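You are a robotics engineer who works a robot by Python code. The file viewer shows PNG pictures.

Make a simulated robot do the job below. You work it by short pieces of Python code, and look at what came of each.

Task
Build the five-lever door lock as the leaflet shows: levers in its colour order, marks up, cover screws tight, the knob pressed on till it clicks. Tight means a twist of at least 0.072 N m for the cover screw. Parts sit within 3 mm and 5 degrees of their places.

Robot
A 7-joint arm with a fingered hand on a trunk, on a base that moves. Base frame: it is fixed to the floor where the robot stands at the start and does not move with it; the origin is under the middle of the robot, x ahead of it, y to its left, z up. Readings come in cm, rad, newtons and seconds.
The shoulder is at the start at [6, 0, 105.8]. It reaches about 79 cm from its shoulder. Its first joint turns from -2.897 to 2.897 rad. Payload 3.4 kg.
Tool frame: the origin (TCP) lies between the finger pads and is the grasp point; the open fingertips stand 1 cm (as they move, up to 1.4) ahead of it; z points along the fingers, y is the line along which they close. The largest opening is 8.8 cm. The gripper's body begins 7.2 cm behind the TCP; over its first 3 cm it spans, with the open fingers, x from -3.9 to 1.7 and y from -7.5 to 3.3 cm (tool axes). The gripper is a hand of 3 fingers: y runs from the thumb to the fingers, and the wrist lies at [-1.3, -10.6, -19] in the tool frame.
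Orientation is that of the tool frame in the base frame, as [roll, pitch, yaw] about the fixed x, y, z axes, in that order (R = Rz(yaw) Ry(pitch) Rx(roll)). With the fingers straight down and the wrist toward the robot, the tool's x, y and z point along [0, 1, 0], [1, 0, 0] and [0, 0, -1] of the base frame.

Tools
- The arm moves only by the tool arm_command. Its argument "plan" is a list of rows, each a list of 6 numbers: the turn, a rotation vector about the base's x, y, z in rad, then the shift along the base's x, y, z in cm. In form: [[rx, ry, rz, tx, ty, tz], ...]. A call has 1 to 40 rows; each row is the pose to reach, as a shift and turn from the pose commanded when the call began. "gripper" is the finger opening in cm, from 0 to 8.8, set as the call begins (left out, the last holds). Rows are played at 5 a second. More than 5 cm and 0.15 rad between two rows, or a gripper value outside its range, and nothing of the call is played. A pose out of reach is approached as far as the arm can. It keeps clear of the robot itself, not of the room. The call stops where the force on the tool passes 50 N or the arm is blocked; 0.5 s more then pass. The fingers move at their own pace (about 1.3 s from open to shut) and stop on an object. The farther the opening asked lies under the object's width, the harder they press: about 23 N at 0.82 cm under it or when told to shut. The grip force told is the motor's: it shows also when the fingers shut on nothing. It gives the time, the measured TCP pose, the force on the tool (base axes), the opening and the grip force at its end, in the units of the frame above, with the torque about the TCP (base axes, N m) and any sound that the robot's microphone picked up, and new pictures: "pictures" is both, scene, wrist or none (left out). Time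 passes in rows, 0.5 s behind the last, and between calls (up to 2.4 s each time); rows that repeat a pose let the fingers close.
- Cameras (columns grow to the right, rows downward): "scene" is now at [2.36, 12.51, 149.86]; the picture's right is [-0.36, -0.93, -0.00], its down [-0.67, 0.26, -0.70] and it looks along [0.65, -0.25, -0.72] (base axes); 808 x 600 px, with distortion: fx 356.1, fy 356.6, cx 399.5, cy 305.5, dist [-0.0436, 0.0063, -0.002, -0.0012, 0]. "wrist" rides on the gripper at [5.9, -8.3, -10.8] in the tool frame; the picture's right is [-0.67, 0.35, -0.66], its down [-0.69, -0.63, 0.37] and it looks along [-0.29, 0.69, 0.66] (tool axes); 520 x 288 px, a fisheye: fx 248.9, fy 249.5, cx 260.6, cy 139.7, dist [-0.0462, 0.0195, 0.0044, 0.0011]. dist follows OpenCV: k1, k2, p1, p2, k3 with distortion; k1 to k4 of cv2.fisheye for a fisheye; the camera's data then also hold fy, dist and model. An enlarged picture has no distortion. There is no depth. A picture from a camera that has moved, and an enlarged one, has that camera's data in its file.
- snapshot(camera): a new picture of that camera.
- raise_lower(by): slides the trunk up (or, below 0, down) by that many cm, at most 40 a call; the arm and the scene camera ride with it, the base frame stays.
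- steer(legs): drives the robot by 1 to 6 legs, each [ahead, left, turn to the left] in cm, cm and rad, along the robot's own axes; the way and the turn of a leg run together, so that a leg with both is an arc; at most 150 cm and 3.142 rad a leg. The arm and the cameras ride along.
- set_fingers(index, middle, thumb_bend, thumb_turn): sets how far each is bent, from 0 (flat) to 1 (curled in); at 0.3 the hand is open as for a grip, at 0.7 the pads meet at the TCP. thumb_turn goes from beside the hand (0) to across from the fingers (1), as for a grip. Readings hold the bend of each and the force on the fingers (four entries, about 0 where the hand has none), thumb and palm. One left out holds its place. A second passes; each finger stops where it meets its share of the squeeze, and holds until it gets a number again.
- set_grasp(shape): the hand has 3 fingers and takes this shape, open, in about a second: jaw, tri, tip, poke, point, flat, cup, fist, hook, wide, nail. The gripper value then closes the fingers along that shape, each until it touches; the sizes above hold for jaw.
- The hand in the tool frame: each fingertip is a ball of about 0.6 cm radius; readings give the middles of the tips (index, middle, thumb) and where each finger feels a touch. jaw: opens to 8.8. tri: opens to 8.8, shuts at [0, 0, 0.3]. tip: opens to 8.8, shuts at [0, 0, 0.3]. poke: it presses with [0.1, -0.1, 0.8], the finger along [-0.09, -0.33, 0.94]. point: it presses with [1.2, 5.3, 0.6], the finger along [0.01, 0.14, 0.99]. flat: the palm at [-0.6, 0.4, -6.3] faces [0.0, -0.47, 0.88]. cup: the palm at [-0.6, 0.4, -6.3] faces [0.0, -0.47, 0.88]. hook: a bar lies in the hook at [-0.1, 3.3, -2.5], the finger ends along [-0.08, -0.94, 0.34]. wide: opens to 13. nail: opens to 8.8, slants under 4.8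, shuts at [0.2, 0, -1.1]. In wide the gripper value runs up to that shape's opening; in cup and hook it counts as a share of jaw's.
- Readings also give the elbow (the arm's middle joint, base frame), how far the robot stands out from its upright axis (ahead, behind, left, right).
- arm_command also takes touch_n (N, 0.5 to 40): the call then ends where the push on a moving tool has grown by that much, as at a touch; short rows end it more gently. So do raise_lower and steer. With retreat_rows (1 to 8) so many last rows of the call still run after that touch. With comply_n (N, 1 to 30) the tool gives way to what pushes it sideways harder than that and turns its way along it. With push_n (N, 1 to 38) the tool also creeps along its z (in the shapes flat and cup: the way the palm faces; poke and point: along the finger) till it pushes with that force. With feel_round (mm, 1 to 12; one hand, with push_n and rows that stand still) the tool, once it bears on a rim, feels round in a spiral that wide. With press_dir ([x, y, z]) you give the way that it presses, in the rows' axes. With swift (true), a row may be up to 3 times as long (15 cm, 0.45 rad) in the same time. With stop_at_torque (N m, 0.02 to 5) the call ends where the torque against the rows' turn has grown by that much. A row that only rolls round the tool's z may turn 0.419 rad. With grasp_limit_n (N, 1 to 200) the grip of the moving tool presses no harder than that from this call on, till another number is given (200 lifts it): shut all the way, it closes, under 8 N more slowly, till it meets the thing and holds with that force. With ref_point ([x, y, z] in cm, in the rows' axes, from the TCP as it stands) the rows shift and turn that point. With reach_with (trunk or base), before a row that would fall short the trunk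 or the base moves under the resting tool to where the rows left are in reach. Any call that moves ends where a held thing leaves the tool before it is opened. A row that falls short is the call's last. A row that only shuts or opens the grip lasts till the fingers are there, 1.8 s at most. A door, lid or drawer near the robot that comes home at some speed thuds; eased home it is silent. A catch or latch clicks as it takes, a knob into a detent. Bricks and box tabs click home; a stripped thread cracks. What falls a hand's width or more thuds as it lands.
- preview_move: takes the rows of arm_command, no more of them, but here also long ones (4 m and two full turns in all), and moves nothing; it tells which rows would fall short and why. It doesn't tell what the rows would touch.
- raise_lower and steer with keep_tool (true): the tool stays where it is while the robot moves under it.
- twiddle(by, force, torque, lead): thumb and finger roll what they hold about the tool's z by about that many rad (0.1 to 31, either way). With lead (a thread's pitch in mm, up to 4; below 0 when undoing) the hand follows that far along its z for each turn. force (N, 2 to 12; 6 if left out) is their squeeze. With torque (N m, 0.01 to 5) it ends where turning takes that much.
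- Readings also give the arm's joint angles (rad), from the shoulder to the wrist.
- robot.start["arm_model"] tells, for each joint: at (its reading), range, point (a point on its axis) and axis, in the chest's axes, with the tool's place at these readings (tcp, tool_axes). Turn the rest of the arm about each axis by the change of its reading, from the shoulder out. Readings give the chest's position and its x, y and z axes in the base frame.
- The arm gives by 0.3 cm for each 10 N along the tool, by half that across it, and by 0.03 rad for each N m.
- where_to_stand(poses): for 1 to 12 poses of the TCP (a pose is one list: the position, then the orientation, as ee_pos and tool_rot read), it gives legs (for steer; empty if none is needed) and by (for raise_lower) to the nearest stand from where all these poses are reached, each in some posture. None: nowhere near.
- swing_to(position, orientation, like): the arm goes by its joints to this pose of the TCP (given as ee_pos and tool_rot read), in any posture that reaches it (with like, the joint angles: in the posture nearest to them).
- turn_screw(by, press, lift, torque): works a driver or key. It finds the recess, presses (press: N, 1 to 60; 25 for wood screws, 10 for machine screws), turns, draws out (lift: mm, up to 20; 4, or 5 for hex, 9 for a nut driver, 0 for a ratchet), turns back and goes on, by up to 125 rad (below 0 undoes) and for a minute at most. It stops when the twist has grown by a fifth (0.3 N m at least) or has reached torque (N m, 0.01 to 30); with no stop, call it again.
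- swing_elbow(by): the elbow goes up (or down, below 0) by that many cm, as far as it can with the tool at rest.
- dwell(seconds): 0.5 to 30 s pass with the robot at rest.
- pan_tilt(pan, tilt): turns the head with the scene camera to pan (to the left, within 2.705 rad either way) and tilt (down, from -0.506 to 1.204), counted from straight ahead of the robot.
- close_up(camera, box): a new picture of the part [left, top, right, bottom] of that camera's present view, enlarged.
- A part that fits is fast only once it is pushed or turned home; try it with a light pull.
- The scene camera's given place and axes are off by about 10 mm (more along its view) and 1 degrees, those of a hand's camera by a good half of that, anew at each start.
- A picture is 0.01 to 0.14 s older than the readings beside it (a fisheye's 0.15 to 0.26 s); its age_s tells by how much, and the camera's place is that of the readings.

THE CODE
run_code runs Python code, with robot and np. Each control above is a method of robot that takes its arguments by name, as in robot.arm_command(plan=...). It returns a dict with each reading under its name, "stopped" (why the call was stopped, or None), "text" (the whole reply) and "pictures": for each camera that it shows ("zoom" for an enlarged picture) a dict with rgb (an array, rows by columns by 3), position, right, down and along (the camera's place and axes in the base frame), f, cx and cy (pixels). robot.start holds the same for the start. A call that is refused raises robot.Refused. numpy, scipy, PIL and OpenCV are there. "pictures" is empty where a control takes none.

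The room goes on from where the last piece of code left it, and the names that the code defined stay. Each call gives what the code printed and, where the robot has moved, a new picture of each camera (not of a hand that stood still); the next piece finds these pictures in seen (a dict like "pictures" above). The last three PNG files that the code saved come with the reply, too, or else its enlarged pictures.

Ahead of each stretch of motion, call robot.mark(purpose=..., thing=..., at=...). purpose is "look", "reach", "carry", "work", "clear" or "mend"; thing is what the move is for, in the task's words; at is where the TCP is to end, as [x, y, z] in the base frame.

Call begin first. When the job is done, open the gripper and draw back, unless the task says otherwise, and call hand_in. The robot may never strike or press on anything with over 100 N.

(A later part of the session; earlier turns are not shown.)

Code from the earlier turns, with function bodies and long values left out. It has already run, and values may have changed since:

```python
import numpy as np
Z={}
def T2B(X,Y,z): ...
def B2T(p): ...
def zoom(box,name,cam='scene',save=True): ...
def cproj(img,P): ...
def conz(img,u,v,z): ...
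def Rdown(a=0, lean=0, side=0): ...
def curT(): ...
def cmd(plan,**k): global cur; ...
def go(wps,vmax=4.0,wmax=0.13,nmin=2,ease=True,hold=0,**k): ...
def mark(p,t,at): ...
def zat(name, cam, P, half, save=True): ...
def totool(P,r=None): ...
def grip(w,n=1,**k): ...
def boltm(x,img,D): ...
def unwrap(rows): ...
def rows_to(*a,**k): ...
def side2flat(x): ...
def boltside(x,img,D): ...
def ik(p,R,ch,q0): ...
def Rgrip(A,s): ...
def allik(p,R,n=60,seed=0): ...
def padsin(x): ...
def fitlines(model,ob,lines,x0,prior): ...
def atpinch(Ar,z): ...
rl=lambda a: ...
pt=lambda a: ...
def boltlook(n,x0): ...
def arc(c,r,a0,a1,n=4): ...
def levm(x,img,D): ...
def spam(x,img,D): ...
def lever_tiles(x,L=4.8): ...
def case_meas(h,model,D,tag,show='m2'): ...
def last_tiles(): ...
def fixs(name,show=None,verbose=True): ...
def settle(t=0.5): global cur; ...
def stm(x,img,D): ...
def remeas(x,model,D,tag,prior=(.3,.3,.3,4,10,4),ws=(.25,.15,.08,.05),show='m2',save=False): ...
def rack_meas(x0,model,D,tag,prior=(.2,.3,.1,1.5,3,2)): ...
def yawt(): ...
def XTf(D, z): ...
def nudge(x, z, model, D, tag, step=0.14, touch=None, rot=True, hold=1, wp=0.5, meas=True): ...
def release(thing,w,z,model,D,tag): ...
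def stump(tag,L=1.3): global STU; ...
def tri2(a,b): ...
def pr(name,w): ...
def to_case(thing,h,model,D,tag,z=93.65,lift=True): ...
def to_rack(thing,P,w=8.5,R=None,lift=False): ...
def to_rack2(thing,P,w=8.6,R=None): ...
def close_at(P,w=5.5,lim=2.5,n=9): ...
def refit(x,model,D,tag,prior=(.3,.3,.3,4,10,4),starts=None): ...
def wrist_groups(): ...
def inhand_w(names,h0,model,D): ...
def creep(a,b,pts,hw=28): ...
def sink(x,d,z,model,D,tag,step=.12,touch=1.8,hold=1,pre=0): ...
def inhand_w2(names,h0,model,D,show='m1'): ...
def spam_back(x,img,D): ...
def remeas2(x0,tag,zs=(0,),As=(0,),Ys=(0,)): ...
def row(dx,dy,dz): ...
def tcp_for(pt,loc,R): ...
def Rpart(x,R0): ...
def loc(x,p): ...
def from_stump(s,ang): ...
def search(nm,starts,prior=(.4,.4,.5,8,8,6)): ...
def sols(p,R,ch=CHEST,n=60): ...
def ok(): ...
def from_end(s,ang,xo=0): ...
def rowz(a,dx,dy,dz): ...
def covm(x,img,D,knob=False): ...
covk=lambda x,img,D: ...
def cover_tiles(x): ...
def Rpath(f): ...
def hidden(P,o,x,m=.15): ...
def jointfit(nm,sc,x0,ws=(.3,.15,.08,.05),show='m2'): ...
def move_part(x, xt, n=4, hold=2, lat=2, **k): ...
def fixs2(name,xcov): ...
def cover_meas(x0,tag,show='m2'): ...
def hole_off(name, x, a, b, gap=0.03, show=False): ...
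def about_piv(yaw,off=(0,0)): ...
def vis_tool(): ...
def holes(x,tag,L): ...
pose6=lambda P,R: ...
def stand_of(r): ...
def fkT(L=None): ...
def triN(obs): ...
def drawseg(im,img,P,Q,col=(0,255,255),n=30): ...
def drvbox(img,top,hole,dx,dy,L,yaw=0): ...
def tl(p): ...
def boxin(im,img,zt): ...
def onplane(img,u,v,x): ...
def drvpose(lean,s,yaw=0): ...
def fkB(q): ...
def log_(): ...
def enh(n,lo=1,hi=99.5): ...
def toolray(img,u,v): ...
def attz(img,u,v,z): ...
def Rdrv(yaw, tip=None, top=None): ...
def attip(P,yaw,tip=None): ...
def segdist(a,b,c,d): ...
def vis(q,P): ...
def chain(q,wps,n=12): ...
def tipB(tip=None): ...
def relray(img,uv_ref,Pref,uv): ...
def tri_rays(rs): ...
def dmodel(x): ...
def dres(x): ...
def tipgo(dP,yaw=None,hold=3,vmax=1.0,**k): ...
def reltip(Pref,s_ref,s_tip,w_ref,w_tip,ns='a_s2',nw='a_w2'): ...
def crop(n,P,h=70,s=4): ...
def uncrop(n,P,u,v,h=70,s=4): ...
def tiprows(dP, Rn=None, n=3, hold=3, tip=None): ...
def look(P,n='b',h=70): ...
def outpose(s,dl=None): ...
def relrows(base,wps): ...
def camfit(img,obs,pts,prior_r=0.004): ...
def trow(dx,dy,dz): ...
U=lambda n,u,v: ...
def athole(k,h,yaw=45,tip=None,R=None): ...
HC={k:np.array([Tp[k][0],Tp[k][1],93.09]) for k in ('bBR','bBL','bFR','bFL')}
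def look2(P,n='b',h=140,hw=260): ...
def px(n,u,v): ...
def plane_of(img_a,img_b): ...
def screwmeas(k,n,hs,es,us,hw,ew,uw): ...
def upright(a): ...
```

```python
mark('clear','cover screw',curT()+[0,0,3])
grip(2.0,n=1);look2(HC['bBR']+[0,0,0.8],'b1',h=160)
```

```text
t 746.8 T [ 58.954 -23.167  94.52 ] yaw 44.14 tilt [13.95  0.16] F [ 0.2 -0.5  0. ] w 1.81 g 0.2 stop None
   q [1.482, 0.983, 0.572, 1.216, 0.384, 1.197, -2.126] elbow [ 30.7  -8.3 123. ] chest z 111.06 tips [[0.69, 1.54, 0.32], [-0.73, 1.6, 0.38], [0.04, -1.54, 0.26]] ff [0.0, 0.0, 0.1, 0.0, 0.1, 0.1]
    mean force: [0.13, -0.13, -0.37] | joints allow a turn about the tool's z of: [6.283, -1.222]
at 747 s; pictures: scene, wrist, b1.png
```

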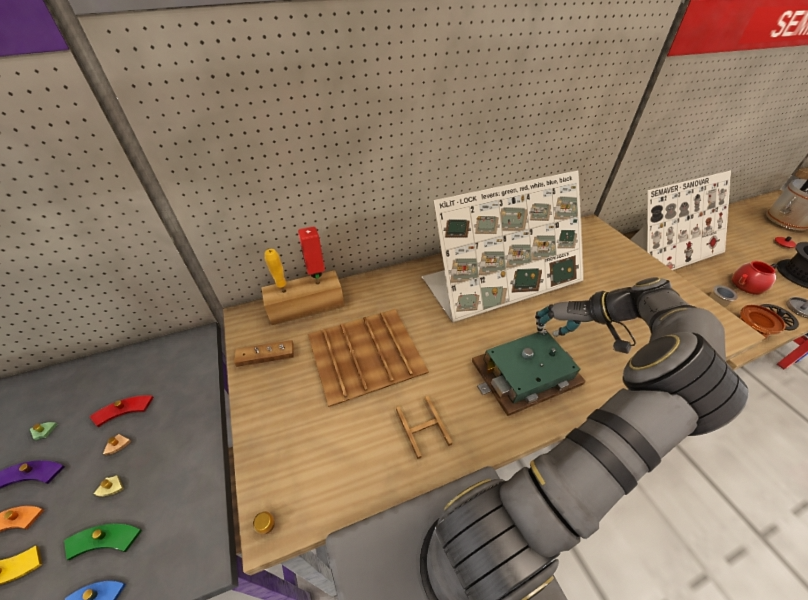

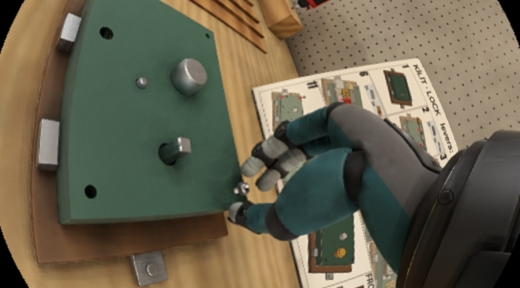

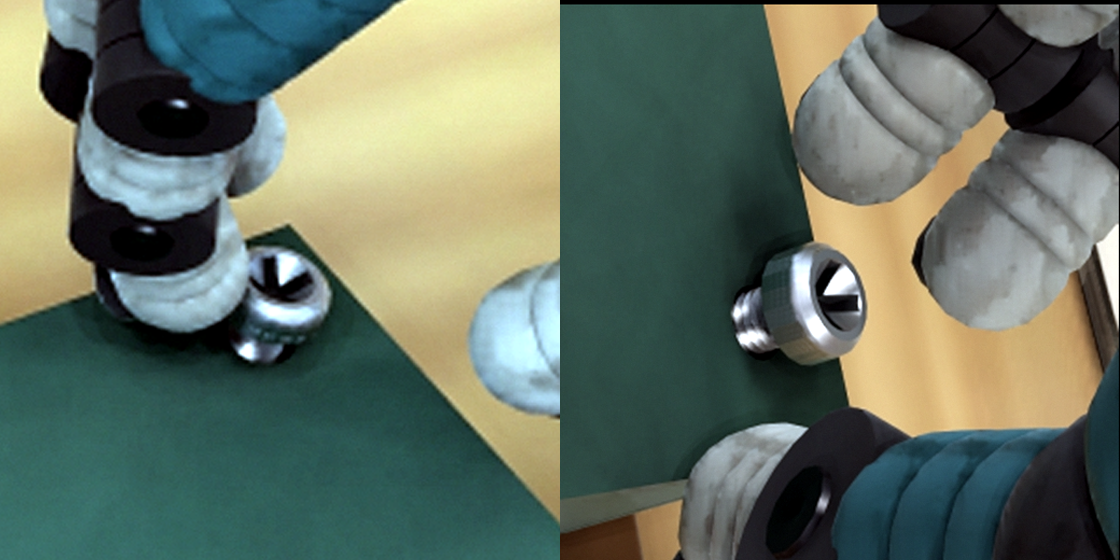

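```python
H2=B2T(conz('blks',321,303,90.82));H3=B2T(conz('blks',451,294,90.8));H4=B2T(conz('blks',571,273,90.78));print(H2,H3,H4)
OFFS=np.array([0.0,-0.15,0.15])
def toscrew(H):
    p=curT()
    wp=[(p+[0,0,2.2],None),((p[0]+3,p[1]+7,99.5),Rdown(47,3)),((72,16,99),Rdown(52)),(H+[-1.5,-2.5,4.0],Rdown(55)),(H+OFFS+[0,0,1.6],Rdown(55))]
    mark('reach','cover screw',H);go(wp,vmax=4.0,gripper=2.0,hold=3);ok()
    look2(H+[0,0,0.3],h=140,hw=200)
toscrew(H2);print(fkT())
```

```text
[81.658 39.65  90.82 ] [80.828 36.832 90.8  ] [80.436 34.164 90.78 ]
t 752.9 T [81.565 39.543 92.57 ] yaw 54.96 tilt [0.15 0.22] F [-0.1  0.5 -0.4] w 1.85 g 0.1 stop None
   q [-0.056, 0.984, 0.435, 1.138, 0.124, 0.569, -0.838] elbow [ 50.2  17.1 123. ] chest z 111.06 tips [[0.69, 1.54, 0.32], [-0.73, 1.6, 0.38], [0.04, -1.54, 0.26]] ff [0.1, 0.0, 0.0, 0.0, 0.0, 0.1]
    mean force: [0.1, 0.3, -0.03] | joints allow a turn about the tool's z of: [1.745, -0.524]
[81.424 39.405 92.728]
at 753 s; pictures: scene, wrist, b.png
```

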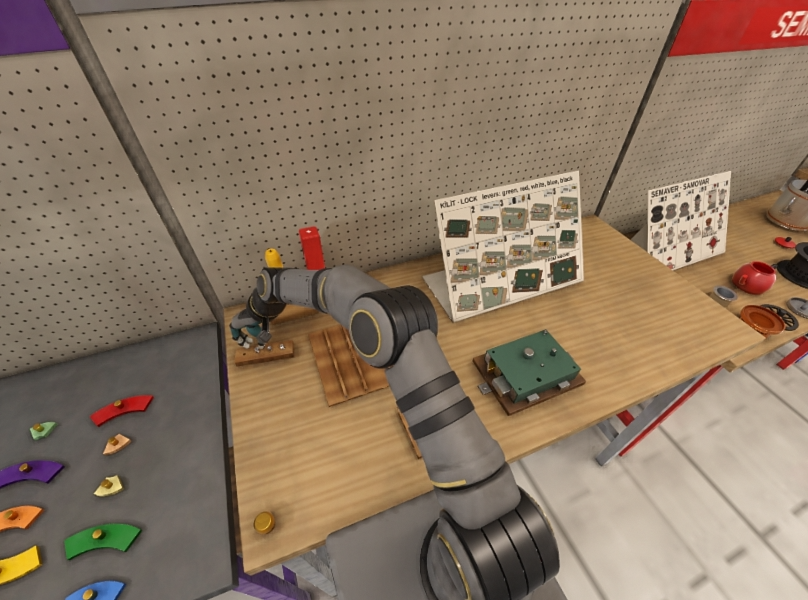

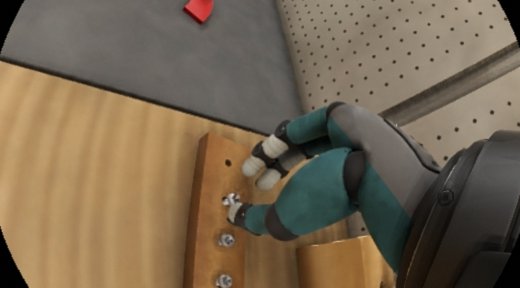

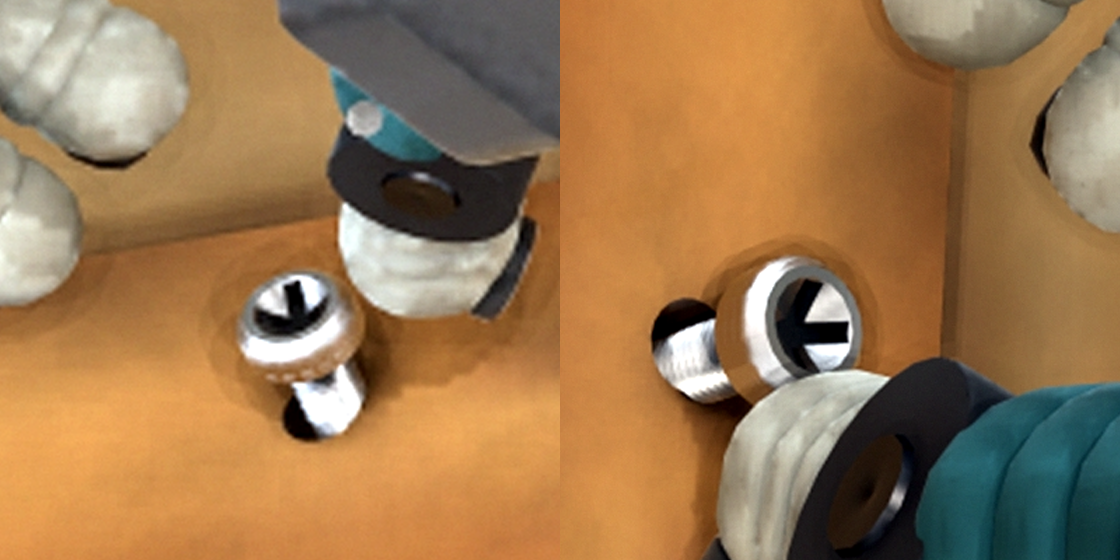

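```python
zoom([150,108,330,288],'blkw','wrist');zat('blks','scene',(82.3,38,89.5),40)
for z in (1.5,1.6,1.7): print(attz(*px('b',813,321),z))
print('scene',totool(conz(*px('b',290,308),90.82)),B2T(conz(*px('b',290,308),90.82)))
```

```text
[-0.007 -0.17   1.5  ]
[-0.053 -0.108  1.6  ]
[-0.1   -0.045  1.7  ]
scene [0.029 0.119 1.751] [81.614 39.663 90.82 ]
at 753 s; pictures: blkw.png, blks.png
```

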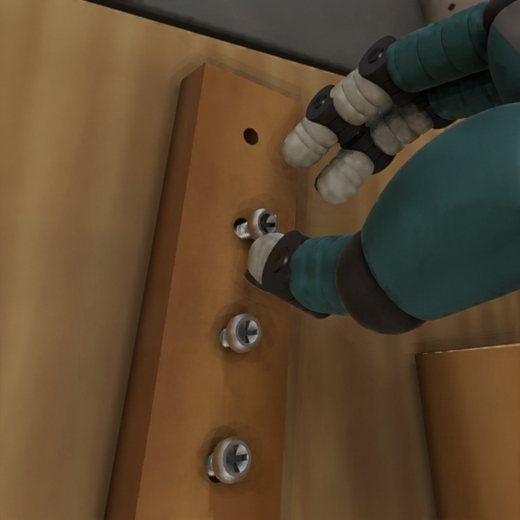

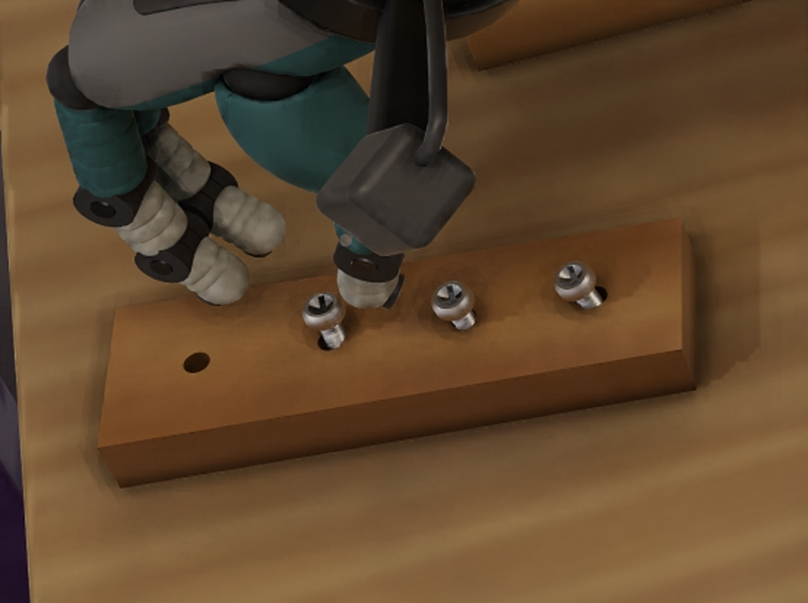

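```python
S_={'NLt':((98,446),89.5),'FLt':((113,310),89.5),'NLb':((121,487),87.92),'o1':((196.5,362),89.5),'h2':((321,303),90.82),'h3':((450.5,293),90.80),'h4':((571,274),90.78)}
W_={'NLt':(205,63),'FLt':(300,99),'NLb':(180,84),'o1':(251,136),'h2':(268,221.5),'h3':(249.5,331),'h4':(237,458)}
BP={k:B2T(conz('blks',*uv,z)) for k,(uv,z) in S_.items()}
x,tcpv,Rv,mx,sd=camfit('blkw',W_,BP);hd_=(T2B(*BP['h2'])-T2B(*tcpv))@Rv;print(x.round(3),tcpv,curT(),mx,sd.round(3),'head in tool',hd_)
# neighbour vs thumb
print('h3 in tool',(T2B(*BP['h3'])-T2B(*tcpv))@Rv)
```

```text
[ 0.005  0.001 -0.005  0.074  0.165 -0.012] [81.586 39.724 92.549] [81.565 39.543 92.57 ] 2.899089061731945 [0.003 0.004 0.003 0.061 0.069 0.065] head in tool [-0.112 -0.036  1.728]
h3 in tool [-1.086 -2.789  1.725]
at 753 s; pictures: none, as the robot has not moved
```

```python
cmd([trow(-0.08*s,-0.12*s,z) for s,z in ((.6,0.6),(1,1.3),(1,1.8),(1,1.8))]);ok()
grip(0.2,n=1,grasp_limit_n=2);settle(0.5)
look2(H2+[0,0,-0.3],h=140,hw=200);print(fkT())
```

```text
t 754.0 T [81.695 39.389 90.92 ] yaw 54.96 tilt [0.09 0.12] F [-0.2 -1.1  1. ] w 1.85 g 0.1 stop None
   q [-0.049, 1.018, 0.44, 1.141, 0.122, 0.539, -0.857] elbow [ 50.7  17.3 121.9] chest z 111.06 tips [[0.69, 1.54, 0.32], [-0.73, 1.6, 0.38], [0.04, -1.54, 0.26]] ff [0.0, 0.0, 0.0, 0.0, 0.1, 0.1]
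    joints allow a turn about the tool's z of: [1.745, -0.524]
t 755.3 T [81.693 39.399 90.9  ] yaw 54.96 tilt [0.09 0.12] F [0.8 0.1 0.1] w 0.22 g 0.1 stop None
   q [-0.049, 1.018, 0.44, 1.141, 0.122, 0.538, -0.857] elbow [ 50.7  17.3 121.9] chest z 111.06 tips [[0.85, 0.6, 0.41], [-0.77, 0.69, 0.42], [0.01, -0.82, 0.24]] ff [1.2, 0.3, 0.0, 0.1, 0.6, 0.1]
    mean force: [0.34, 0.1, -0.11] | touch: [[0.45, 0.42, 0.4], [-0.29, 0.39, 0.43], [0.0, -0.23, 0.21]] | joints allow a turn about the tool's z of: [1.745, -0.524]
t 755.9 T [81.686 39.387 90.9  ] yaw 54.96 tilt [0.09 0.12] F [0.1 0.4 0.4] w 0.23 g 0.0 stop None
   q [-0.049, 1.018, 0.44, 1.141, 0.122, 0.538, -0.857] elbow [ 50.7  17.3 121.9] chest z 111.06 tips [[0.84, 0.84, 0.31], [-0.76, 0.74, 0.33], [0.01, -0.85, 0.3]] ff [0.7, 1.0, 0.1, 0.1, 1.0, 0.0]
    mean force: [0.23, 0.68, 0.42] | touch: [[0.49, 0.45, 0.42], [-0.32, 0.38, 0.41], [0.0, -0.37, 0.3]]
[81.45  39.202 90.993]
at 756 s; pictures: scene, wrist, b.png
```

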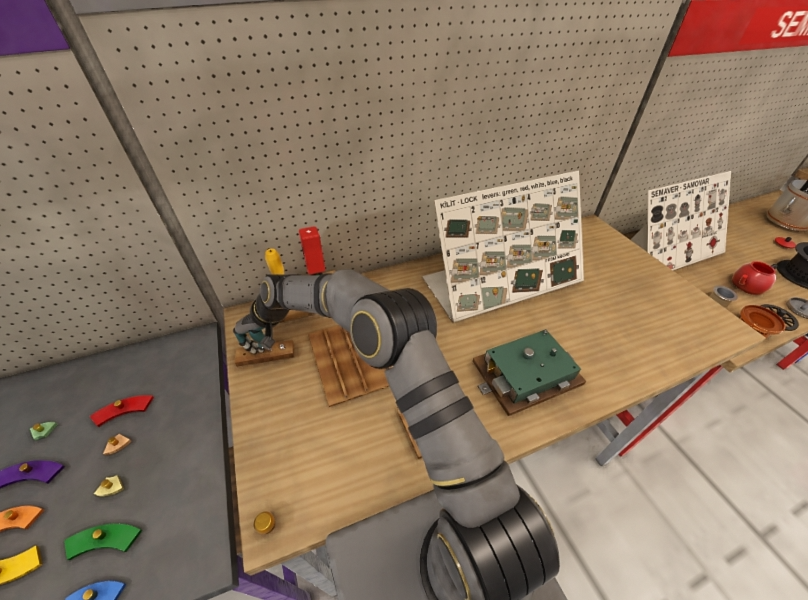

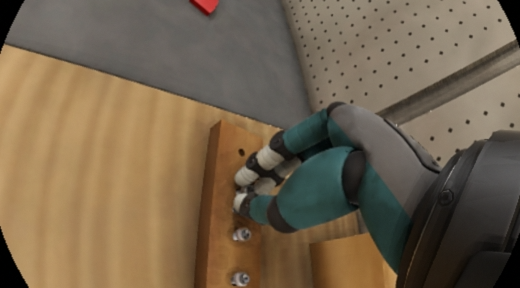

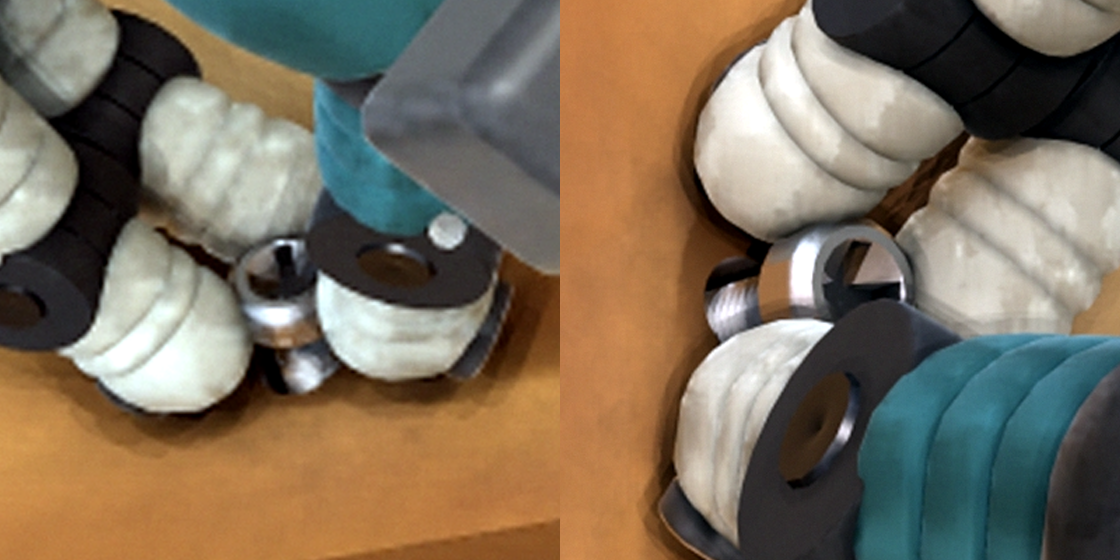

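```python
print([attz(*px('b',865,275),z).round(2) for z in (-0.2,-0.1,0,0.1)])
mark('carry','cover screw',HC['bFL']+[0,0,3])
cmd([row(0,0,z) for z in (0.3,0.8,1.4,2.1,2.9,3.2,3.2)]);ok()
look2(tipB(np.array([0,0.1,1.2])),h=160,hw=260)
```

```text
[array([ 0.34, -0.08, -0.2 ]), array([ 0.29, -0.01, -0.1 ]), array([0.24, 0.07, 0.  ]), array([0.19, 0.14, 0.1 ])]
t 757.9 T [81.717 39.384 94.   ] yaw 54.96 tilt [0.09 0.12] F [-0.   0.1 -0.8] w 0.27 g 0.0 stop None
   q [-0.052, 0.958, 0.435, 1.136, 0.122, 0.595, -0.826] elbow [ 49.7  17.2 123.7] chest z 111.06 tips [[0.69, 0.75, 0.33], [-0.87, 0.69, 0.25], [0.09, -0.78, 0.12]] ff [1.5, 0.8, 0.0, 0.1, 1.6, 0.0]
    touch: [[0.43, 0.42, 0.42], [-0.34, 0.41, 0.46], [0.04, -0.3, 0.34]] | joints allow a turn about the tool's z of: [1.745, -0.524]
at 758 s; pictures: scene, wrist, b.png
```

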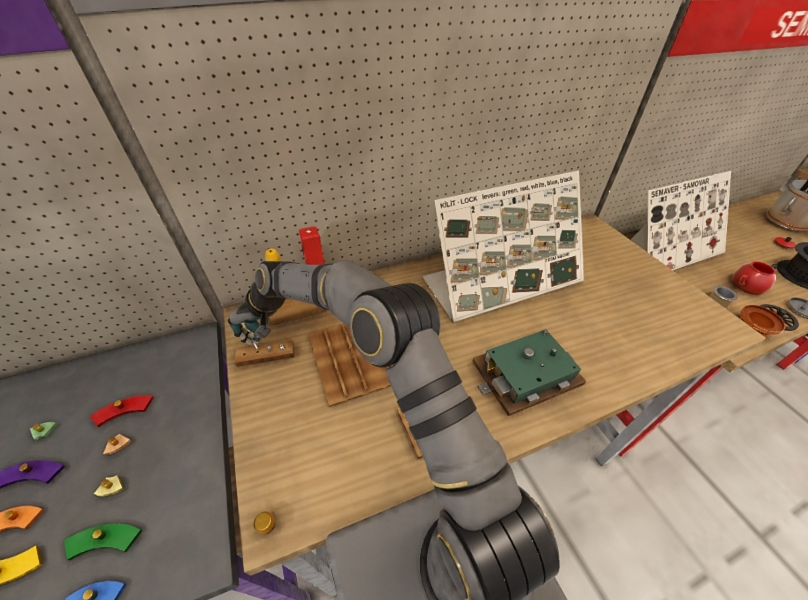

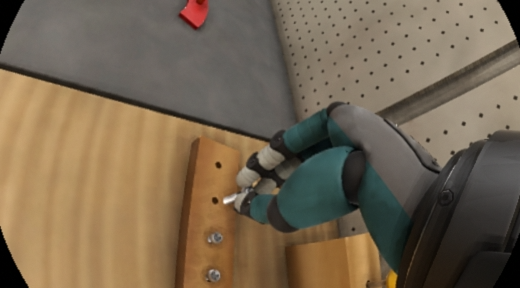

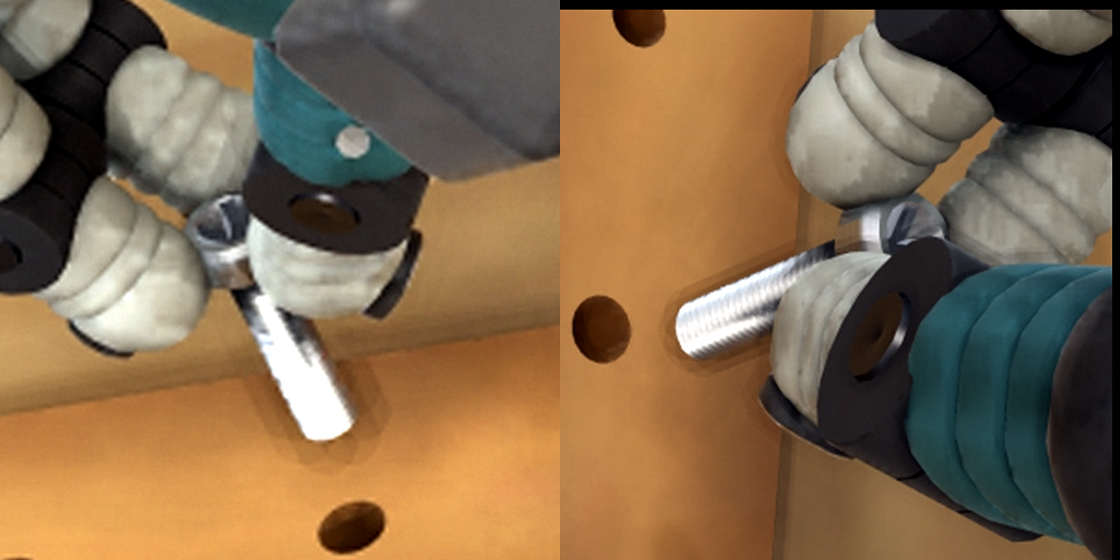

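```python
STIP=np.array([0.05,0.0,2.7])
wp=[((77.5,31,97),Rdown(53)),((62,5,98.3),Rdown(48)),((51.3,-6.8,97.6),Rdown(45)),athole('bFL',0.7)]
pr('c',wp)
go(wp,vmax=4.0,hold=4);ok()
look2(HC['bFL']+[0,0,1.5],h=190);print(fkT())
```

```text
c every row is in reach
t 764.2 T [49.314 -8.914 96.45 ] yaw 44.88 tilt [0.02 0.19] F [ 0.  -0.5 -0.1] w 0.35 g 0.1 stop None
   q [1.658, 0.37, 0.607, 2.037, 0.48, 1.045, -2.145] elbow [ 27.8   2.5 134.6] chest z 111.14 tips [[0.84, 0.74, 0.25], [-0.78, 0.67, 0.26], [0.09, -0.78, 0.12]] ff [1.1, 1.1, 0.1, 0.0, 0.9, 0.1]
    mean force: [-0.01, 0.07, 0.01] | touch: [[0.34, 0.37, 0.3], [-0.23, 0.52, 0.36], [-0.04, -0.34, 0.25]] | joints allow a turn about the tool's z of: [1.396, -2.269]
[49.224 -9.071 96.573]
at 764 s; pictures: scene, wrist, b.png
```

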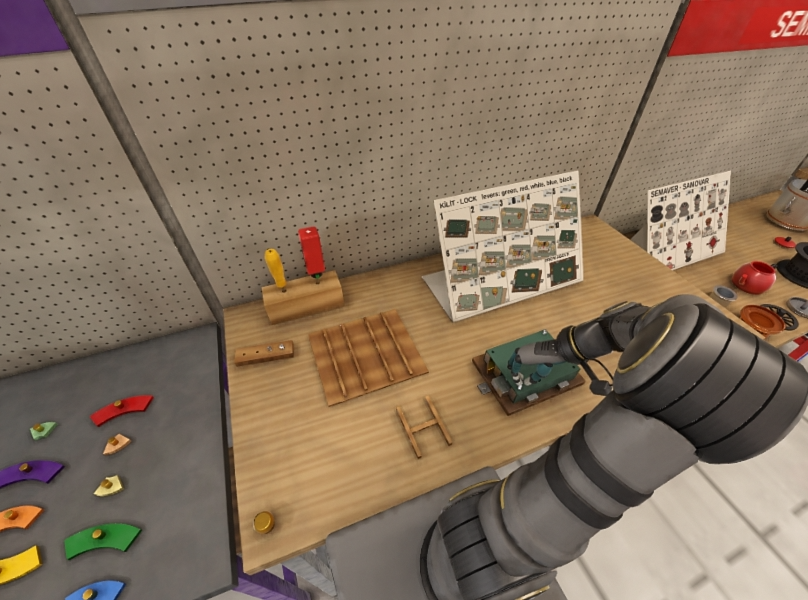

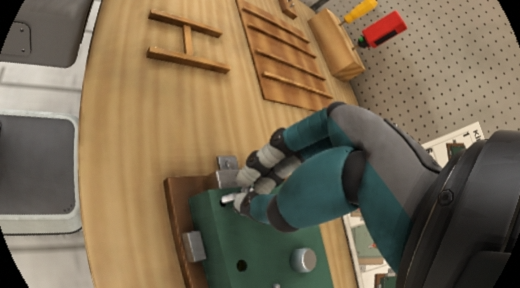

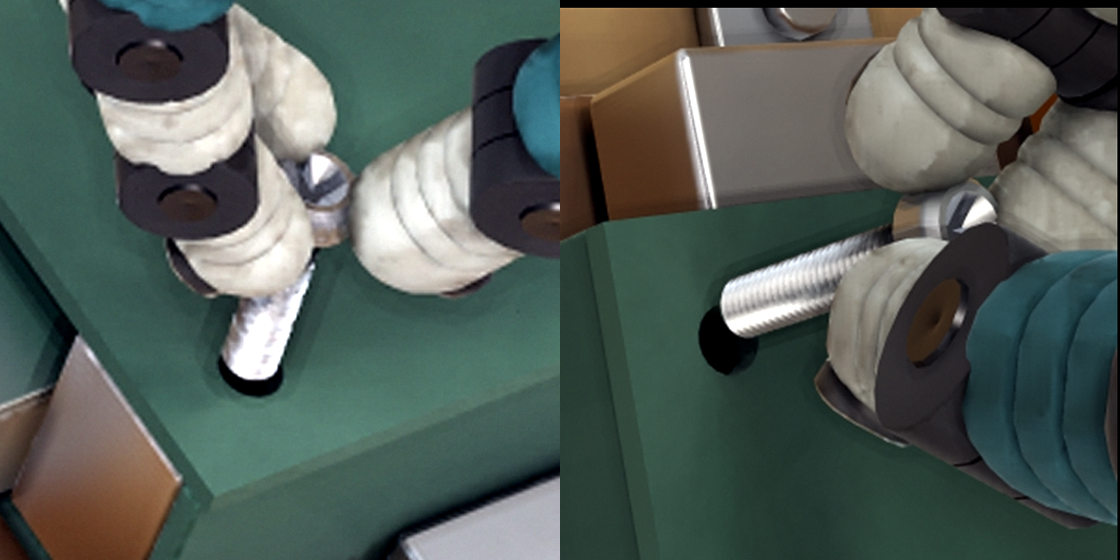

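```python
Pe,ae,te,ate=screwmeas('bFL','b',(251,372),(250,357),(316,180),(728,340),(744,306),(972,209))
```

```text
end rel hole [-0.08   0.196  0.463] [0.023, 0.023] axis(down) deg [-1.1 -1.7] end in tool [0.12 0.05 2.96] axis tool [-0.009 -0.038  0.999] at z .4 [0.14 0.14 0.4 ] shifts [0.08 0.05 0.  ] [0.06 0.16 0.06]
at 764 s; pictures: none, as the robot has not moved
```

```python
cmd([row(0.06,-0.14,-0.12),row(0.08,-0.19,-0.28)]+[row(0.08,-0.19,-0.28)]*2);ok()
look2(HC['bFL']+[0,0,1.2],h=190);print(fkT())
```

```text
t 765.4 T [49.308 -9.101 96.2  ] yaw 44.88 tilt [0.02 0.19] F [ 0.3 -0.  -0.5] w 0.16 g 0.0 stop None
   q [1.651, 0.386, 0.604, 2.028, 0.473, 1.04, -2.142] elbow [ 27.8   1.9 134.3] chest z 111.14 tips [[0.69, 0.71, 0.38], [-0.79, 0.65, 0.3], [0.02, -0.81, 0.38]] ff [0.8, 0.7, 0.0, 0.0, 0.9, 0.0]
    mean force: [0.17, 0.18, 0.1] | touch: [[0.35, 0.41, 0.4], [-0.35, 0.49, 0.38], [0.04, -0.25, 0.36]] | joints allow a turn about the tool's z of: [1.396, -2.269]
[49.372 -9.195 96.292]
at 766 s; pictures: scene, wrist, b.png
```

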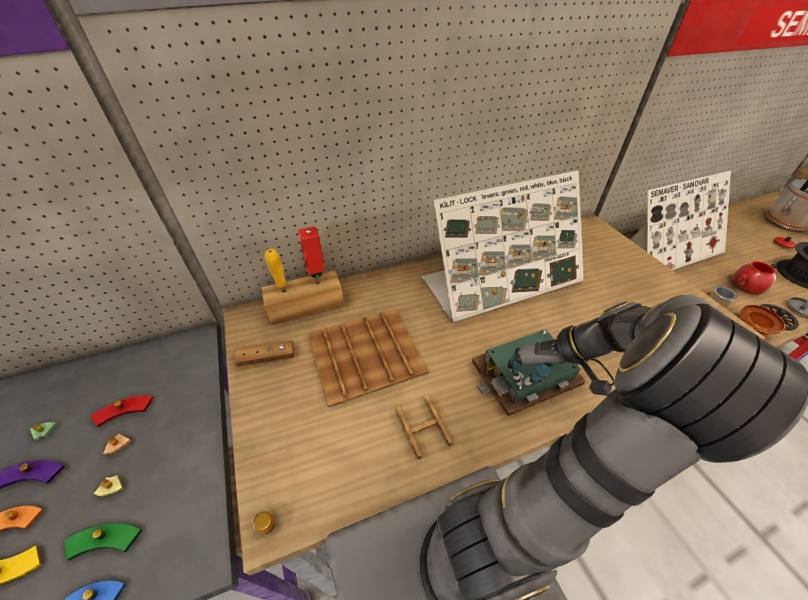

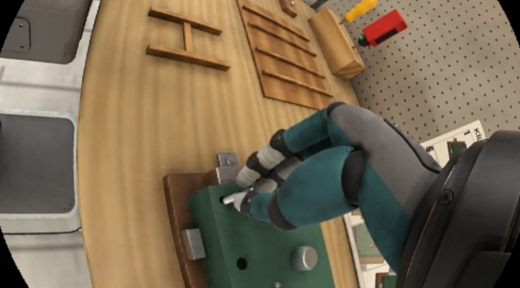

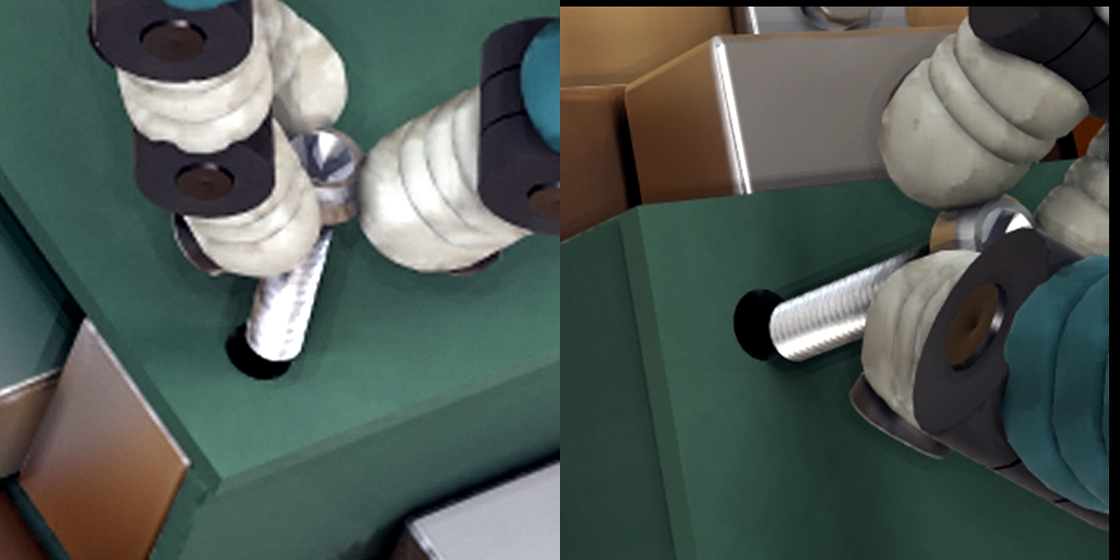

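```python
Pe,ae,te,ate=screwmeas('bFL','b',(259,355),(273,338),(326,155),(763,324),(793,331),(1008,222))
```

```text
end rel hole [ 0.044 -0.111  0.256] [0.048, 0.048] axis(down) deg [-1.7 -4.6] end in tool [-0.09  0.16  2.84] axis tool [-0.038 -0.081  0.996] at z .4 [0.   0.36 0.4 ] shifts [0.09 0.05 0.01] [-0.03  0.11 -0.01]
at 766 s; pictures: none, as the robot has not moved
```

```python
cmd([row(-0.02,0.07,z) for z in (-0.1,-0.25,-0.42,-0.6,-0.6)],touch_n=1.5);ok()
look2(HC['bFL']+[0,0,1.0],h=190);print(fkT())
```

```text
t 767.1 T [49.259 -8.897 95.71 ] yaw 44.88 tilt [0.02 0.19] F [0.3 0.8 0.7] w 0.41 g 1.7 stop None
   q [1.648, 0.398, 0.6, 2.037, 0.471, 1.021, -2.15] elbow [ 28.1   1.9 134. ] chest z 111.14 tips [[0.66, 0.61, 0.31], [-0.79, 0.65, 0.3], [-0.01, -0.81, 0.16]] ff [0.9, 1.0, 0.1, 0.0, 1.1, 0.0]
    touch: [[0.24, 0.37, 0.44], [-0.35, 0.42, 0.42], [-0.1, -0.27, 0.29]] | joints allow a turn about the tool's z of: [1.222, -2.443]
[49.303 -9.092 95.67 ]
at 767 s; pictures: scene, wrist, b.png
```

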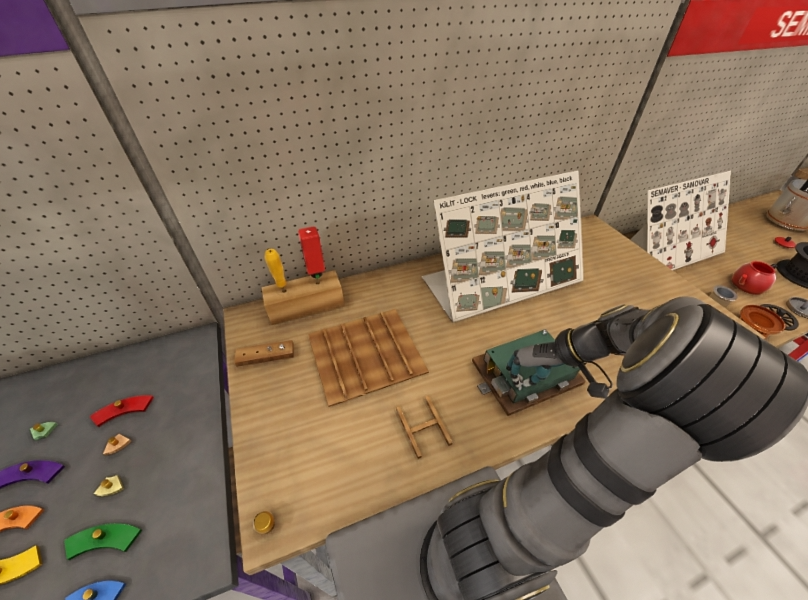

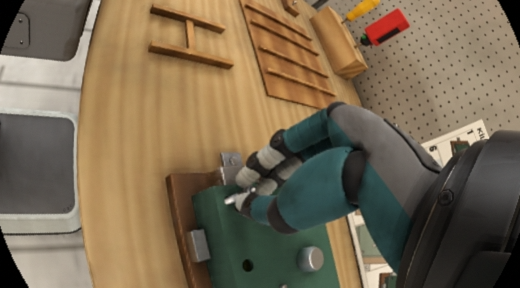

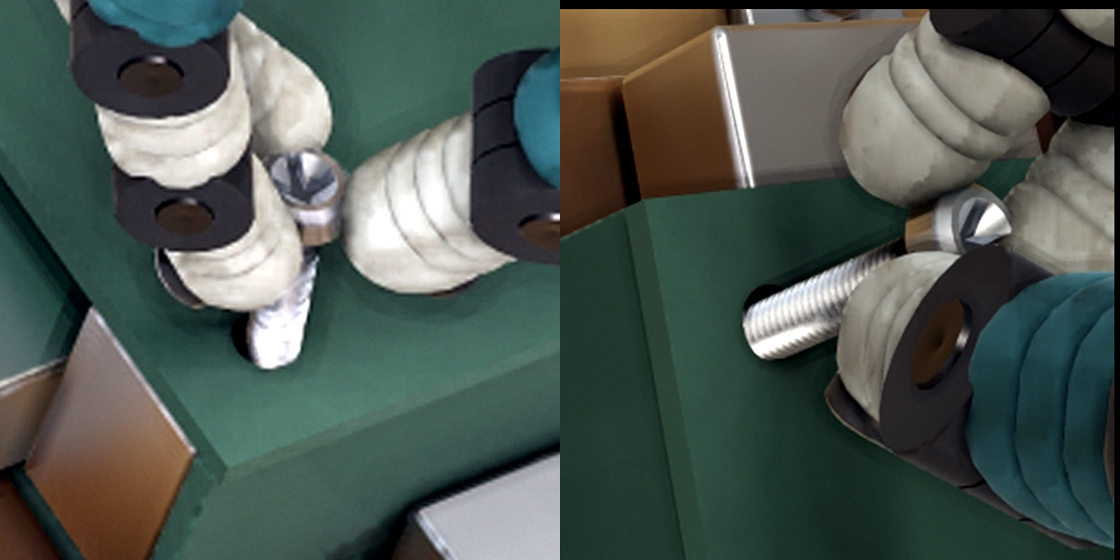

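```python
def relpt(k,n,hs,ps,hw,pw):
    rs_=relray(n+'_s',px(n,*hs)[1:],HC[k],px(n,*ps)[1:]);rw_=relray(n+'_w',px(n,*hw)[1:],HC[k],px(n,*pw)[1:]);P,e=tri_rays([rs_,rw_]);return (P-HC[k]).round(3),e,totool(T2B(*P)-rw_[2]).round(2)
print('head',relpt('bFL','b',(264,345),(305,182),(772,319),(981,218)))
print('visible end',relpt('bFL','b',(264,345),(274,348),(772,319),(767,332)))
print(cproj('b_s',T2B(*HC['bFL']))@Z['b_s']['M'][:,:2].T+Z['b_s']['M'][:,2])
```

```text
head (array([0.162, 0.179, 2.592]), [0.036, 0.036], array([-0.13,  0.34,  0.02]))
visible end (array([-0.044, -0.091, -0.039]), [0.001, 0.001], array([-0.18, -0.  ,  2.65]))
[[254.394 337.336]]
at 767 s; pictures: none, as the robot has not moved
```

```python
hd=np.array([0.162,0.179,2.592]);en=np.array([-0.044,-0.091,-0.039]);ae=(en-hd)/np.linalg.norm(en-hd);en2=hd+ae*2.82;print(ae,en2)
te=np.array([-0.18,-0.02,2.83]);Rn=upright(ae)
r_=tiprows((0.06,0.11,0.14),Rn,n=3,hold=2,tip=te)
cmd([row(0,0,0.14)]+[[*r[:5],r[5]+0.14*(1-min(1,(i+1)/3))] for i,r in enumerate(r_)]);ok()
look2(HC['bFL']+[0,0,1.0],h=190)
```

```text
[-0.078 -0.102 -0.992] [-0.057 -0.108 -0.205]
t 768.4 T [49.072 -9.23  95.68 ] yaw 44.88 tilt [4.2  5.71] F [ 0.1 -0.3  0.5] w 0.39 g 2.1 stop None
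   q [1.695, 0.476, 0.595, 1.986, 0.511, 1.107, -2.211] elbow [ 27.    0.3 133.2] chest z 111.14 tips [[0.78, 0.62, 0.35], [-0.79, 0.65, 0.3], [-0.01, -0.81, 0.16]] ff [0.8, 0.7, 0.0, 0.0, 0.9, 0.0]
    mean force: [0.65, 0.31, 0.2] | touch: [[0.36, 0.33, 0.44], [-0.38, 0.41, 0.37], [0.01, -0.36, 0.36]] | joints allow a turn about the tool's z of: [1.571, -2.269]
at 768 s; pictures: scene, wrist, b.png
```

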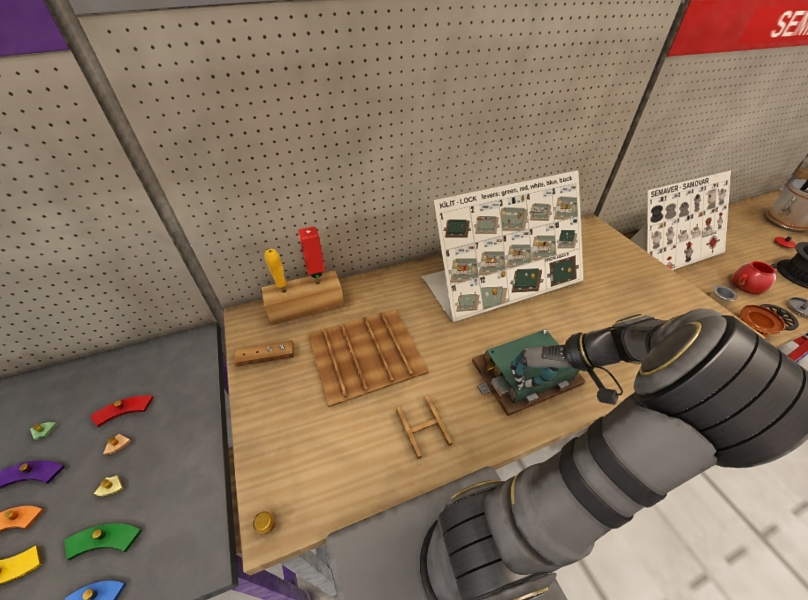

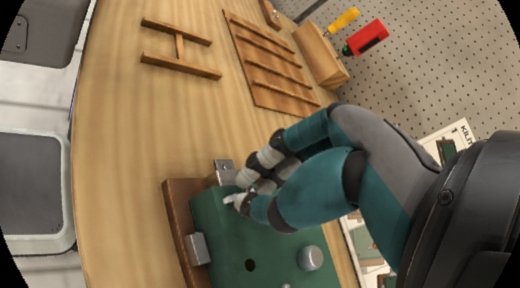

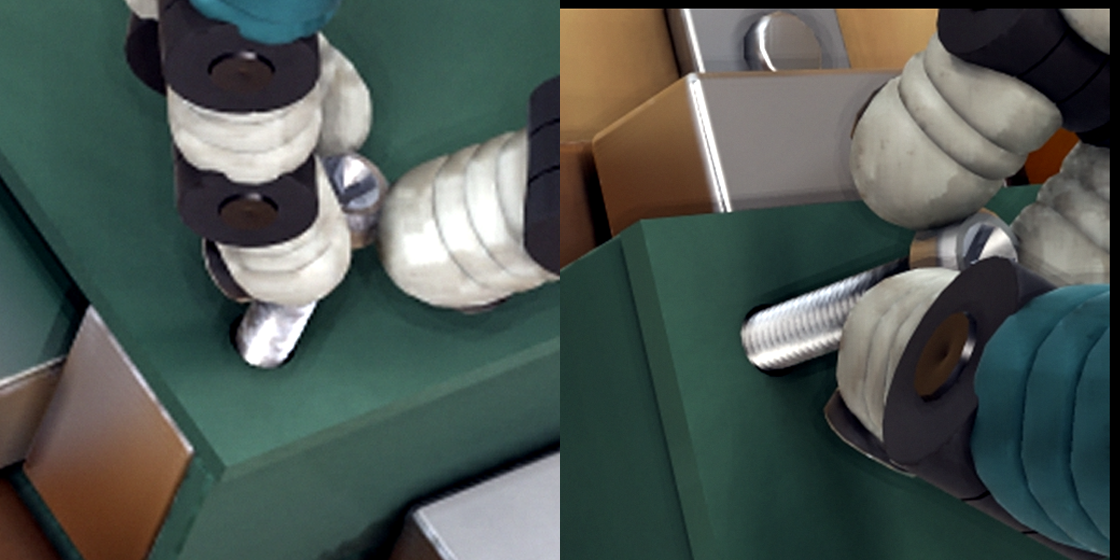

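```python
print('head',relpt('bFL','b',(263,343),(348,183),(768,338),(987,245)))
print('visible end',relpt('bFL','b',(263,343),(263,346),(768,338),(766,340)))
```

```text
head (array([-0.019, -0.151,  2.664]), [0.009, 0.009], array([-0.15,  0.32, -0.02]))
visible end (array([-0.007, -0.005, -0.032]), [0.007, 0.007], array([-0.11,  0.1 ,  2.67]))
at 768 s; pictures: none, as the robot has not moved
```

```python
cmd([row(0,0.06*s,z) for s,z in ((.3,-0.12),(.6,-0.28),(1,-0.45),(1,-0.6),(1,-0.6))],touch_n=1.5);ok()
look2(HC['bFL']+[0,0,1.0],h=190);print(fkT())
```

```text
t 769.6 T [49.194 -9.098 95.28 ] yaw 44.88 tilt [4.2  5.71] F [-0.1 -0.2  0.4] w 0.39 g 1.9 stop None
   q [1.691, 0.49, 0.592, 1.993, 0.51, 1.091, -2.218] elbow [ 27.1  -0.2 132.9] chest z 111.14 tips [[0.78, 0.62, 0.35], [-0.79, 0.65, 0.3], [-0.01, -0.81, 0.16]] ff [0.9, 0.7, 0.0, 0.0, 1.0, 0.0]
    touch: [[0.26, 0.34, 0.24], [-0.48, 0.38, 0.3], [-0.05, -0.38, 0.22]] | joints allow a turn about the tool's z of: [1.396, -2.269]
[49.161 -9.184 95.213]
at 770 s; pictures: scene, wrist, b.png
```

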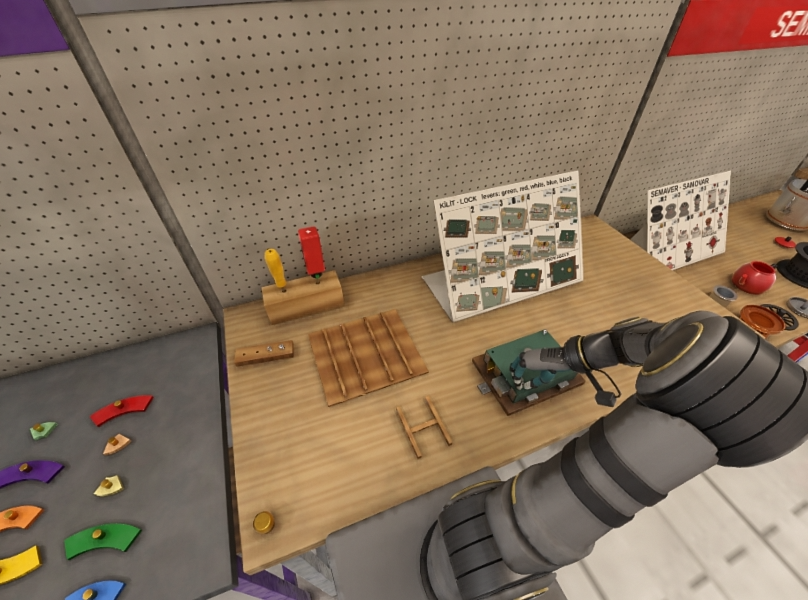

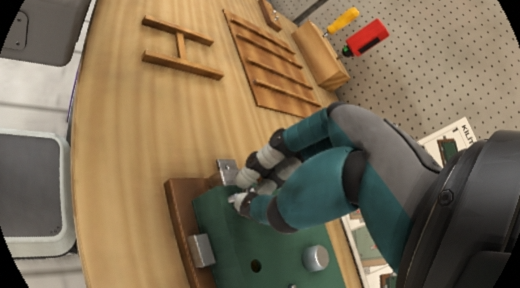

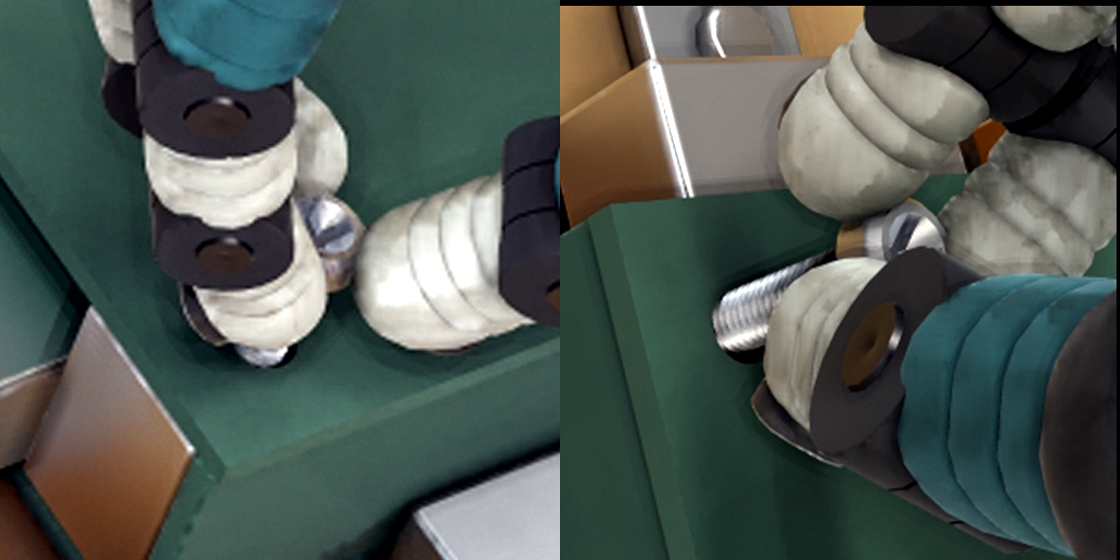

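```python
cmd([row(0,-0.04,z) for z in (-0.25,-0.55,-0.8)],touch_n=1.5);ok()
mark('clear','cover screw',curT()+[0,0,3])
grip(2.0,n=1);look2(HC['bFL']+[0,0,0.8],h=190)
```

```text
t 770.7 T [49.221 -9.122 94.42 ] yaw 44.88 tilt [4.2  5.71] F [-0.   0.2 -0.1] w 0.39 g 2.8 stop None
   q [1.684, 0.513, 0.585, 1.991, 0.503, 1.07, -2.225] elbow [ 27.1  -0.6 132.4] chest z 111.14 tips [[0.78, 0.62, 0.35], [-0.79, 0.65, 0.3], [-0.01, -0.81, 0.16]] ff [0.8, 0.7, 0.0, 0.0, 0.9, 0.1]
    touch: [[0.32, 0.46, 0.41], [-0.37, 0.43, 0.32], [-0.03, -0.32, 0.33]] | joints allow a turn about the tool's z of: [1.396, -2.269]
t 771.6 T [49.168 -9.115 94.39 ] yaw 44.88 tilt [4.2  5.71] F [ 0.1 -0.2 -0.5] w 2.02 g 0.1 stop None
   q [1.684, 0.513, 0.585, 1.993, 0.503, 1.07, -2.227] elbow [ 26.8  -0.5 132.2] chest z 111.14 tips [[0.79, 1.46, 0.32], [-0.73, 1.6, 0.31], [-0.01, -1.63, 0.18]] ff [0.0, 0.0, 0.0, 0.0, 0.0, 0.1]
    mean force: [-0.17, -0.13, -0.27] | joints allow a turn about the tool's z of: [1.396, -2.269]
at 772 s; pictures: scene, wrist, b.png
```

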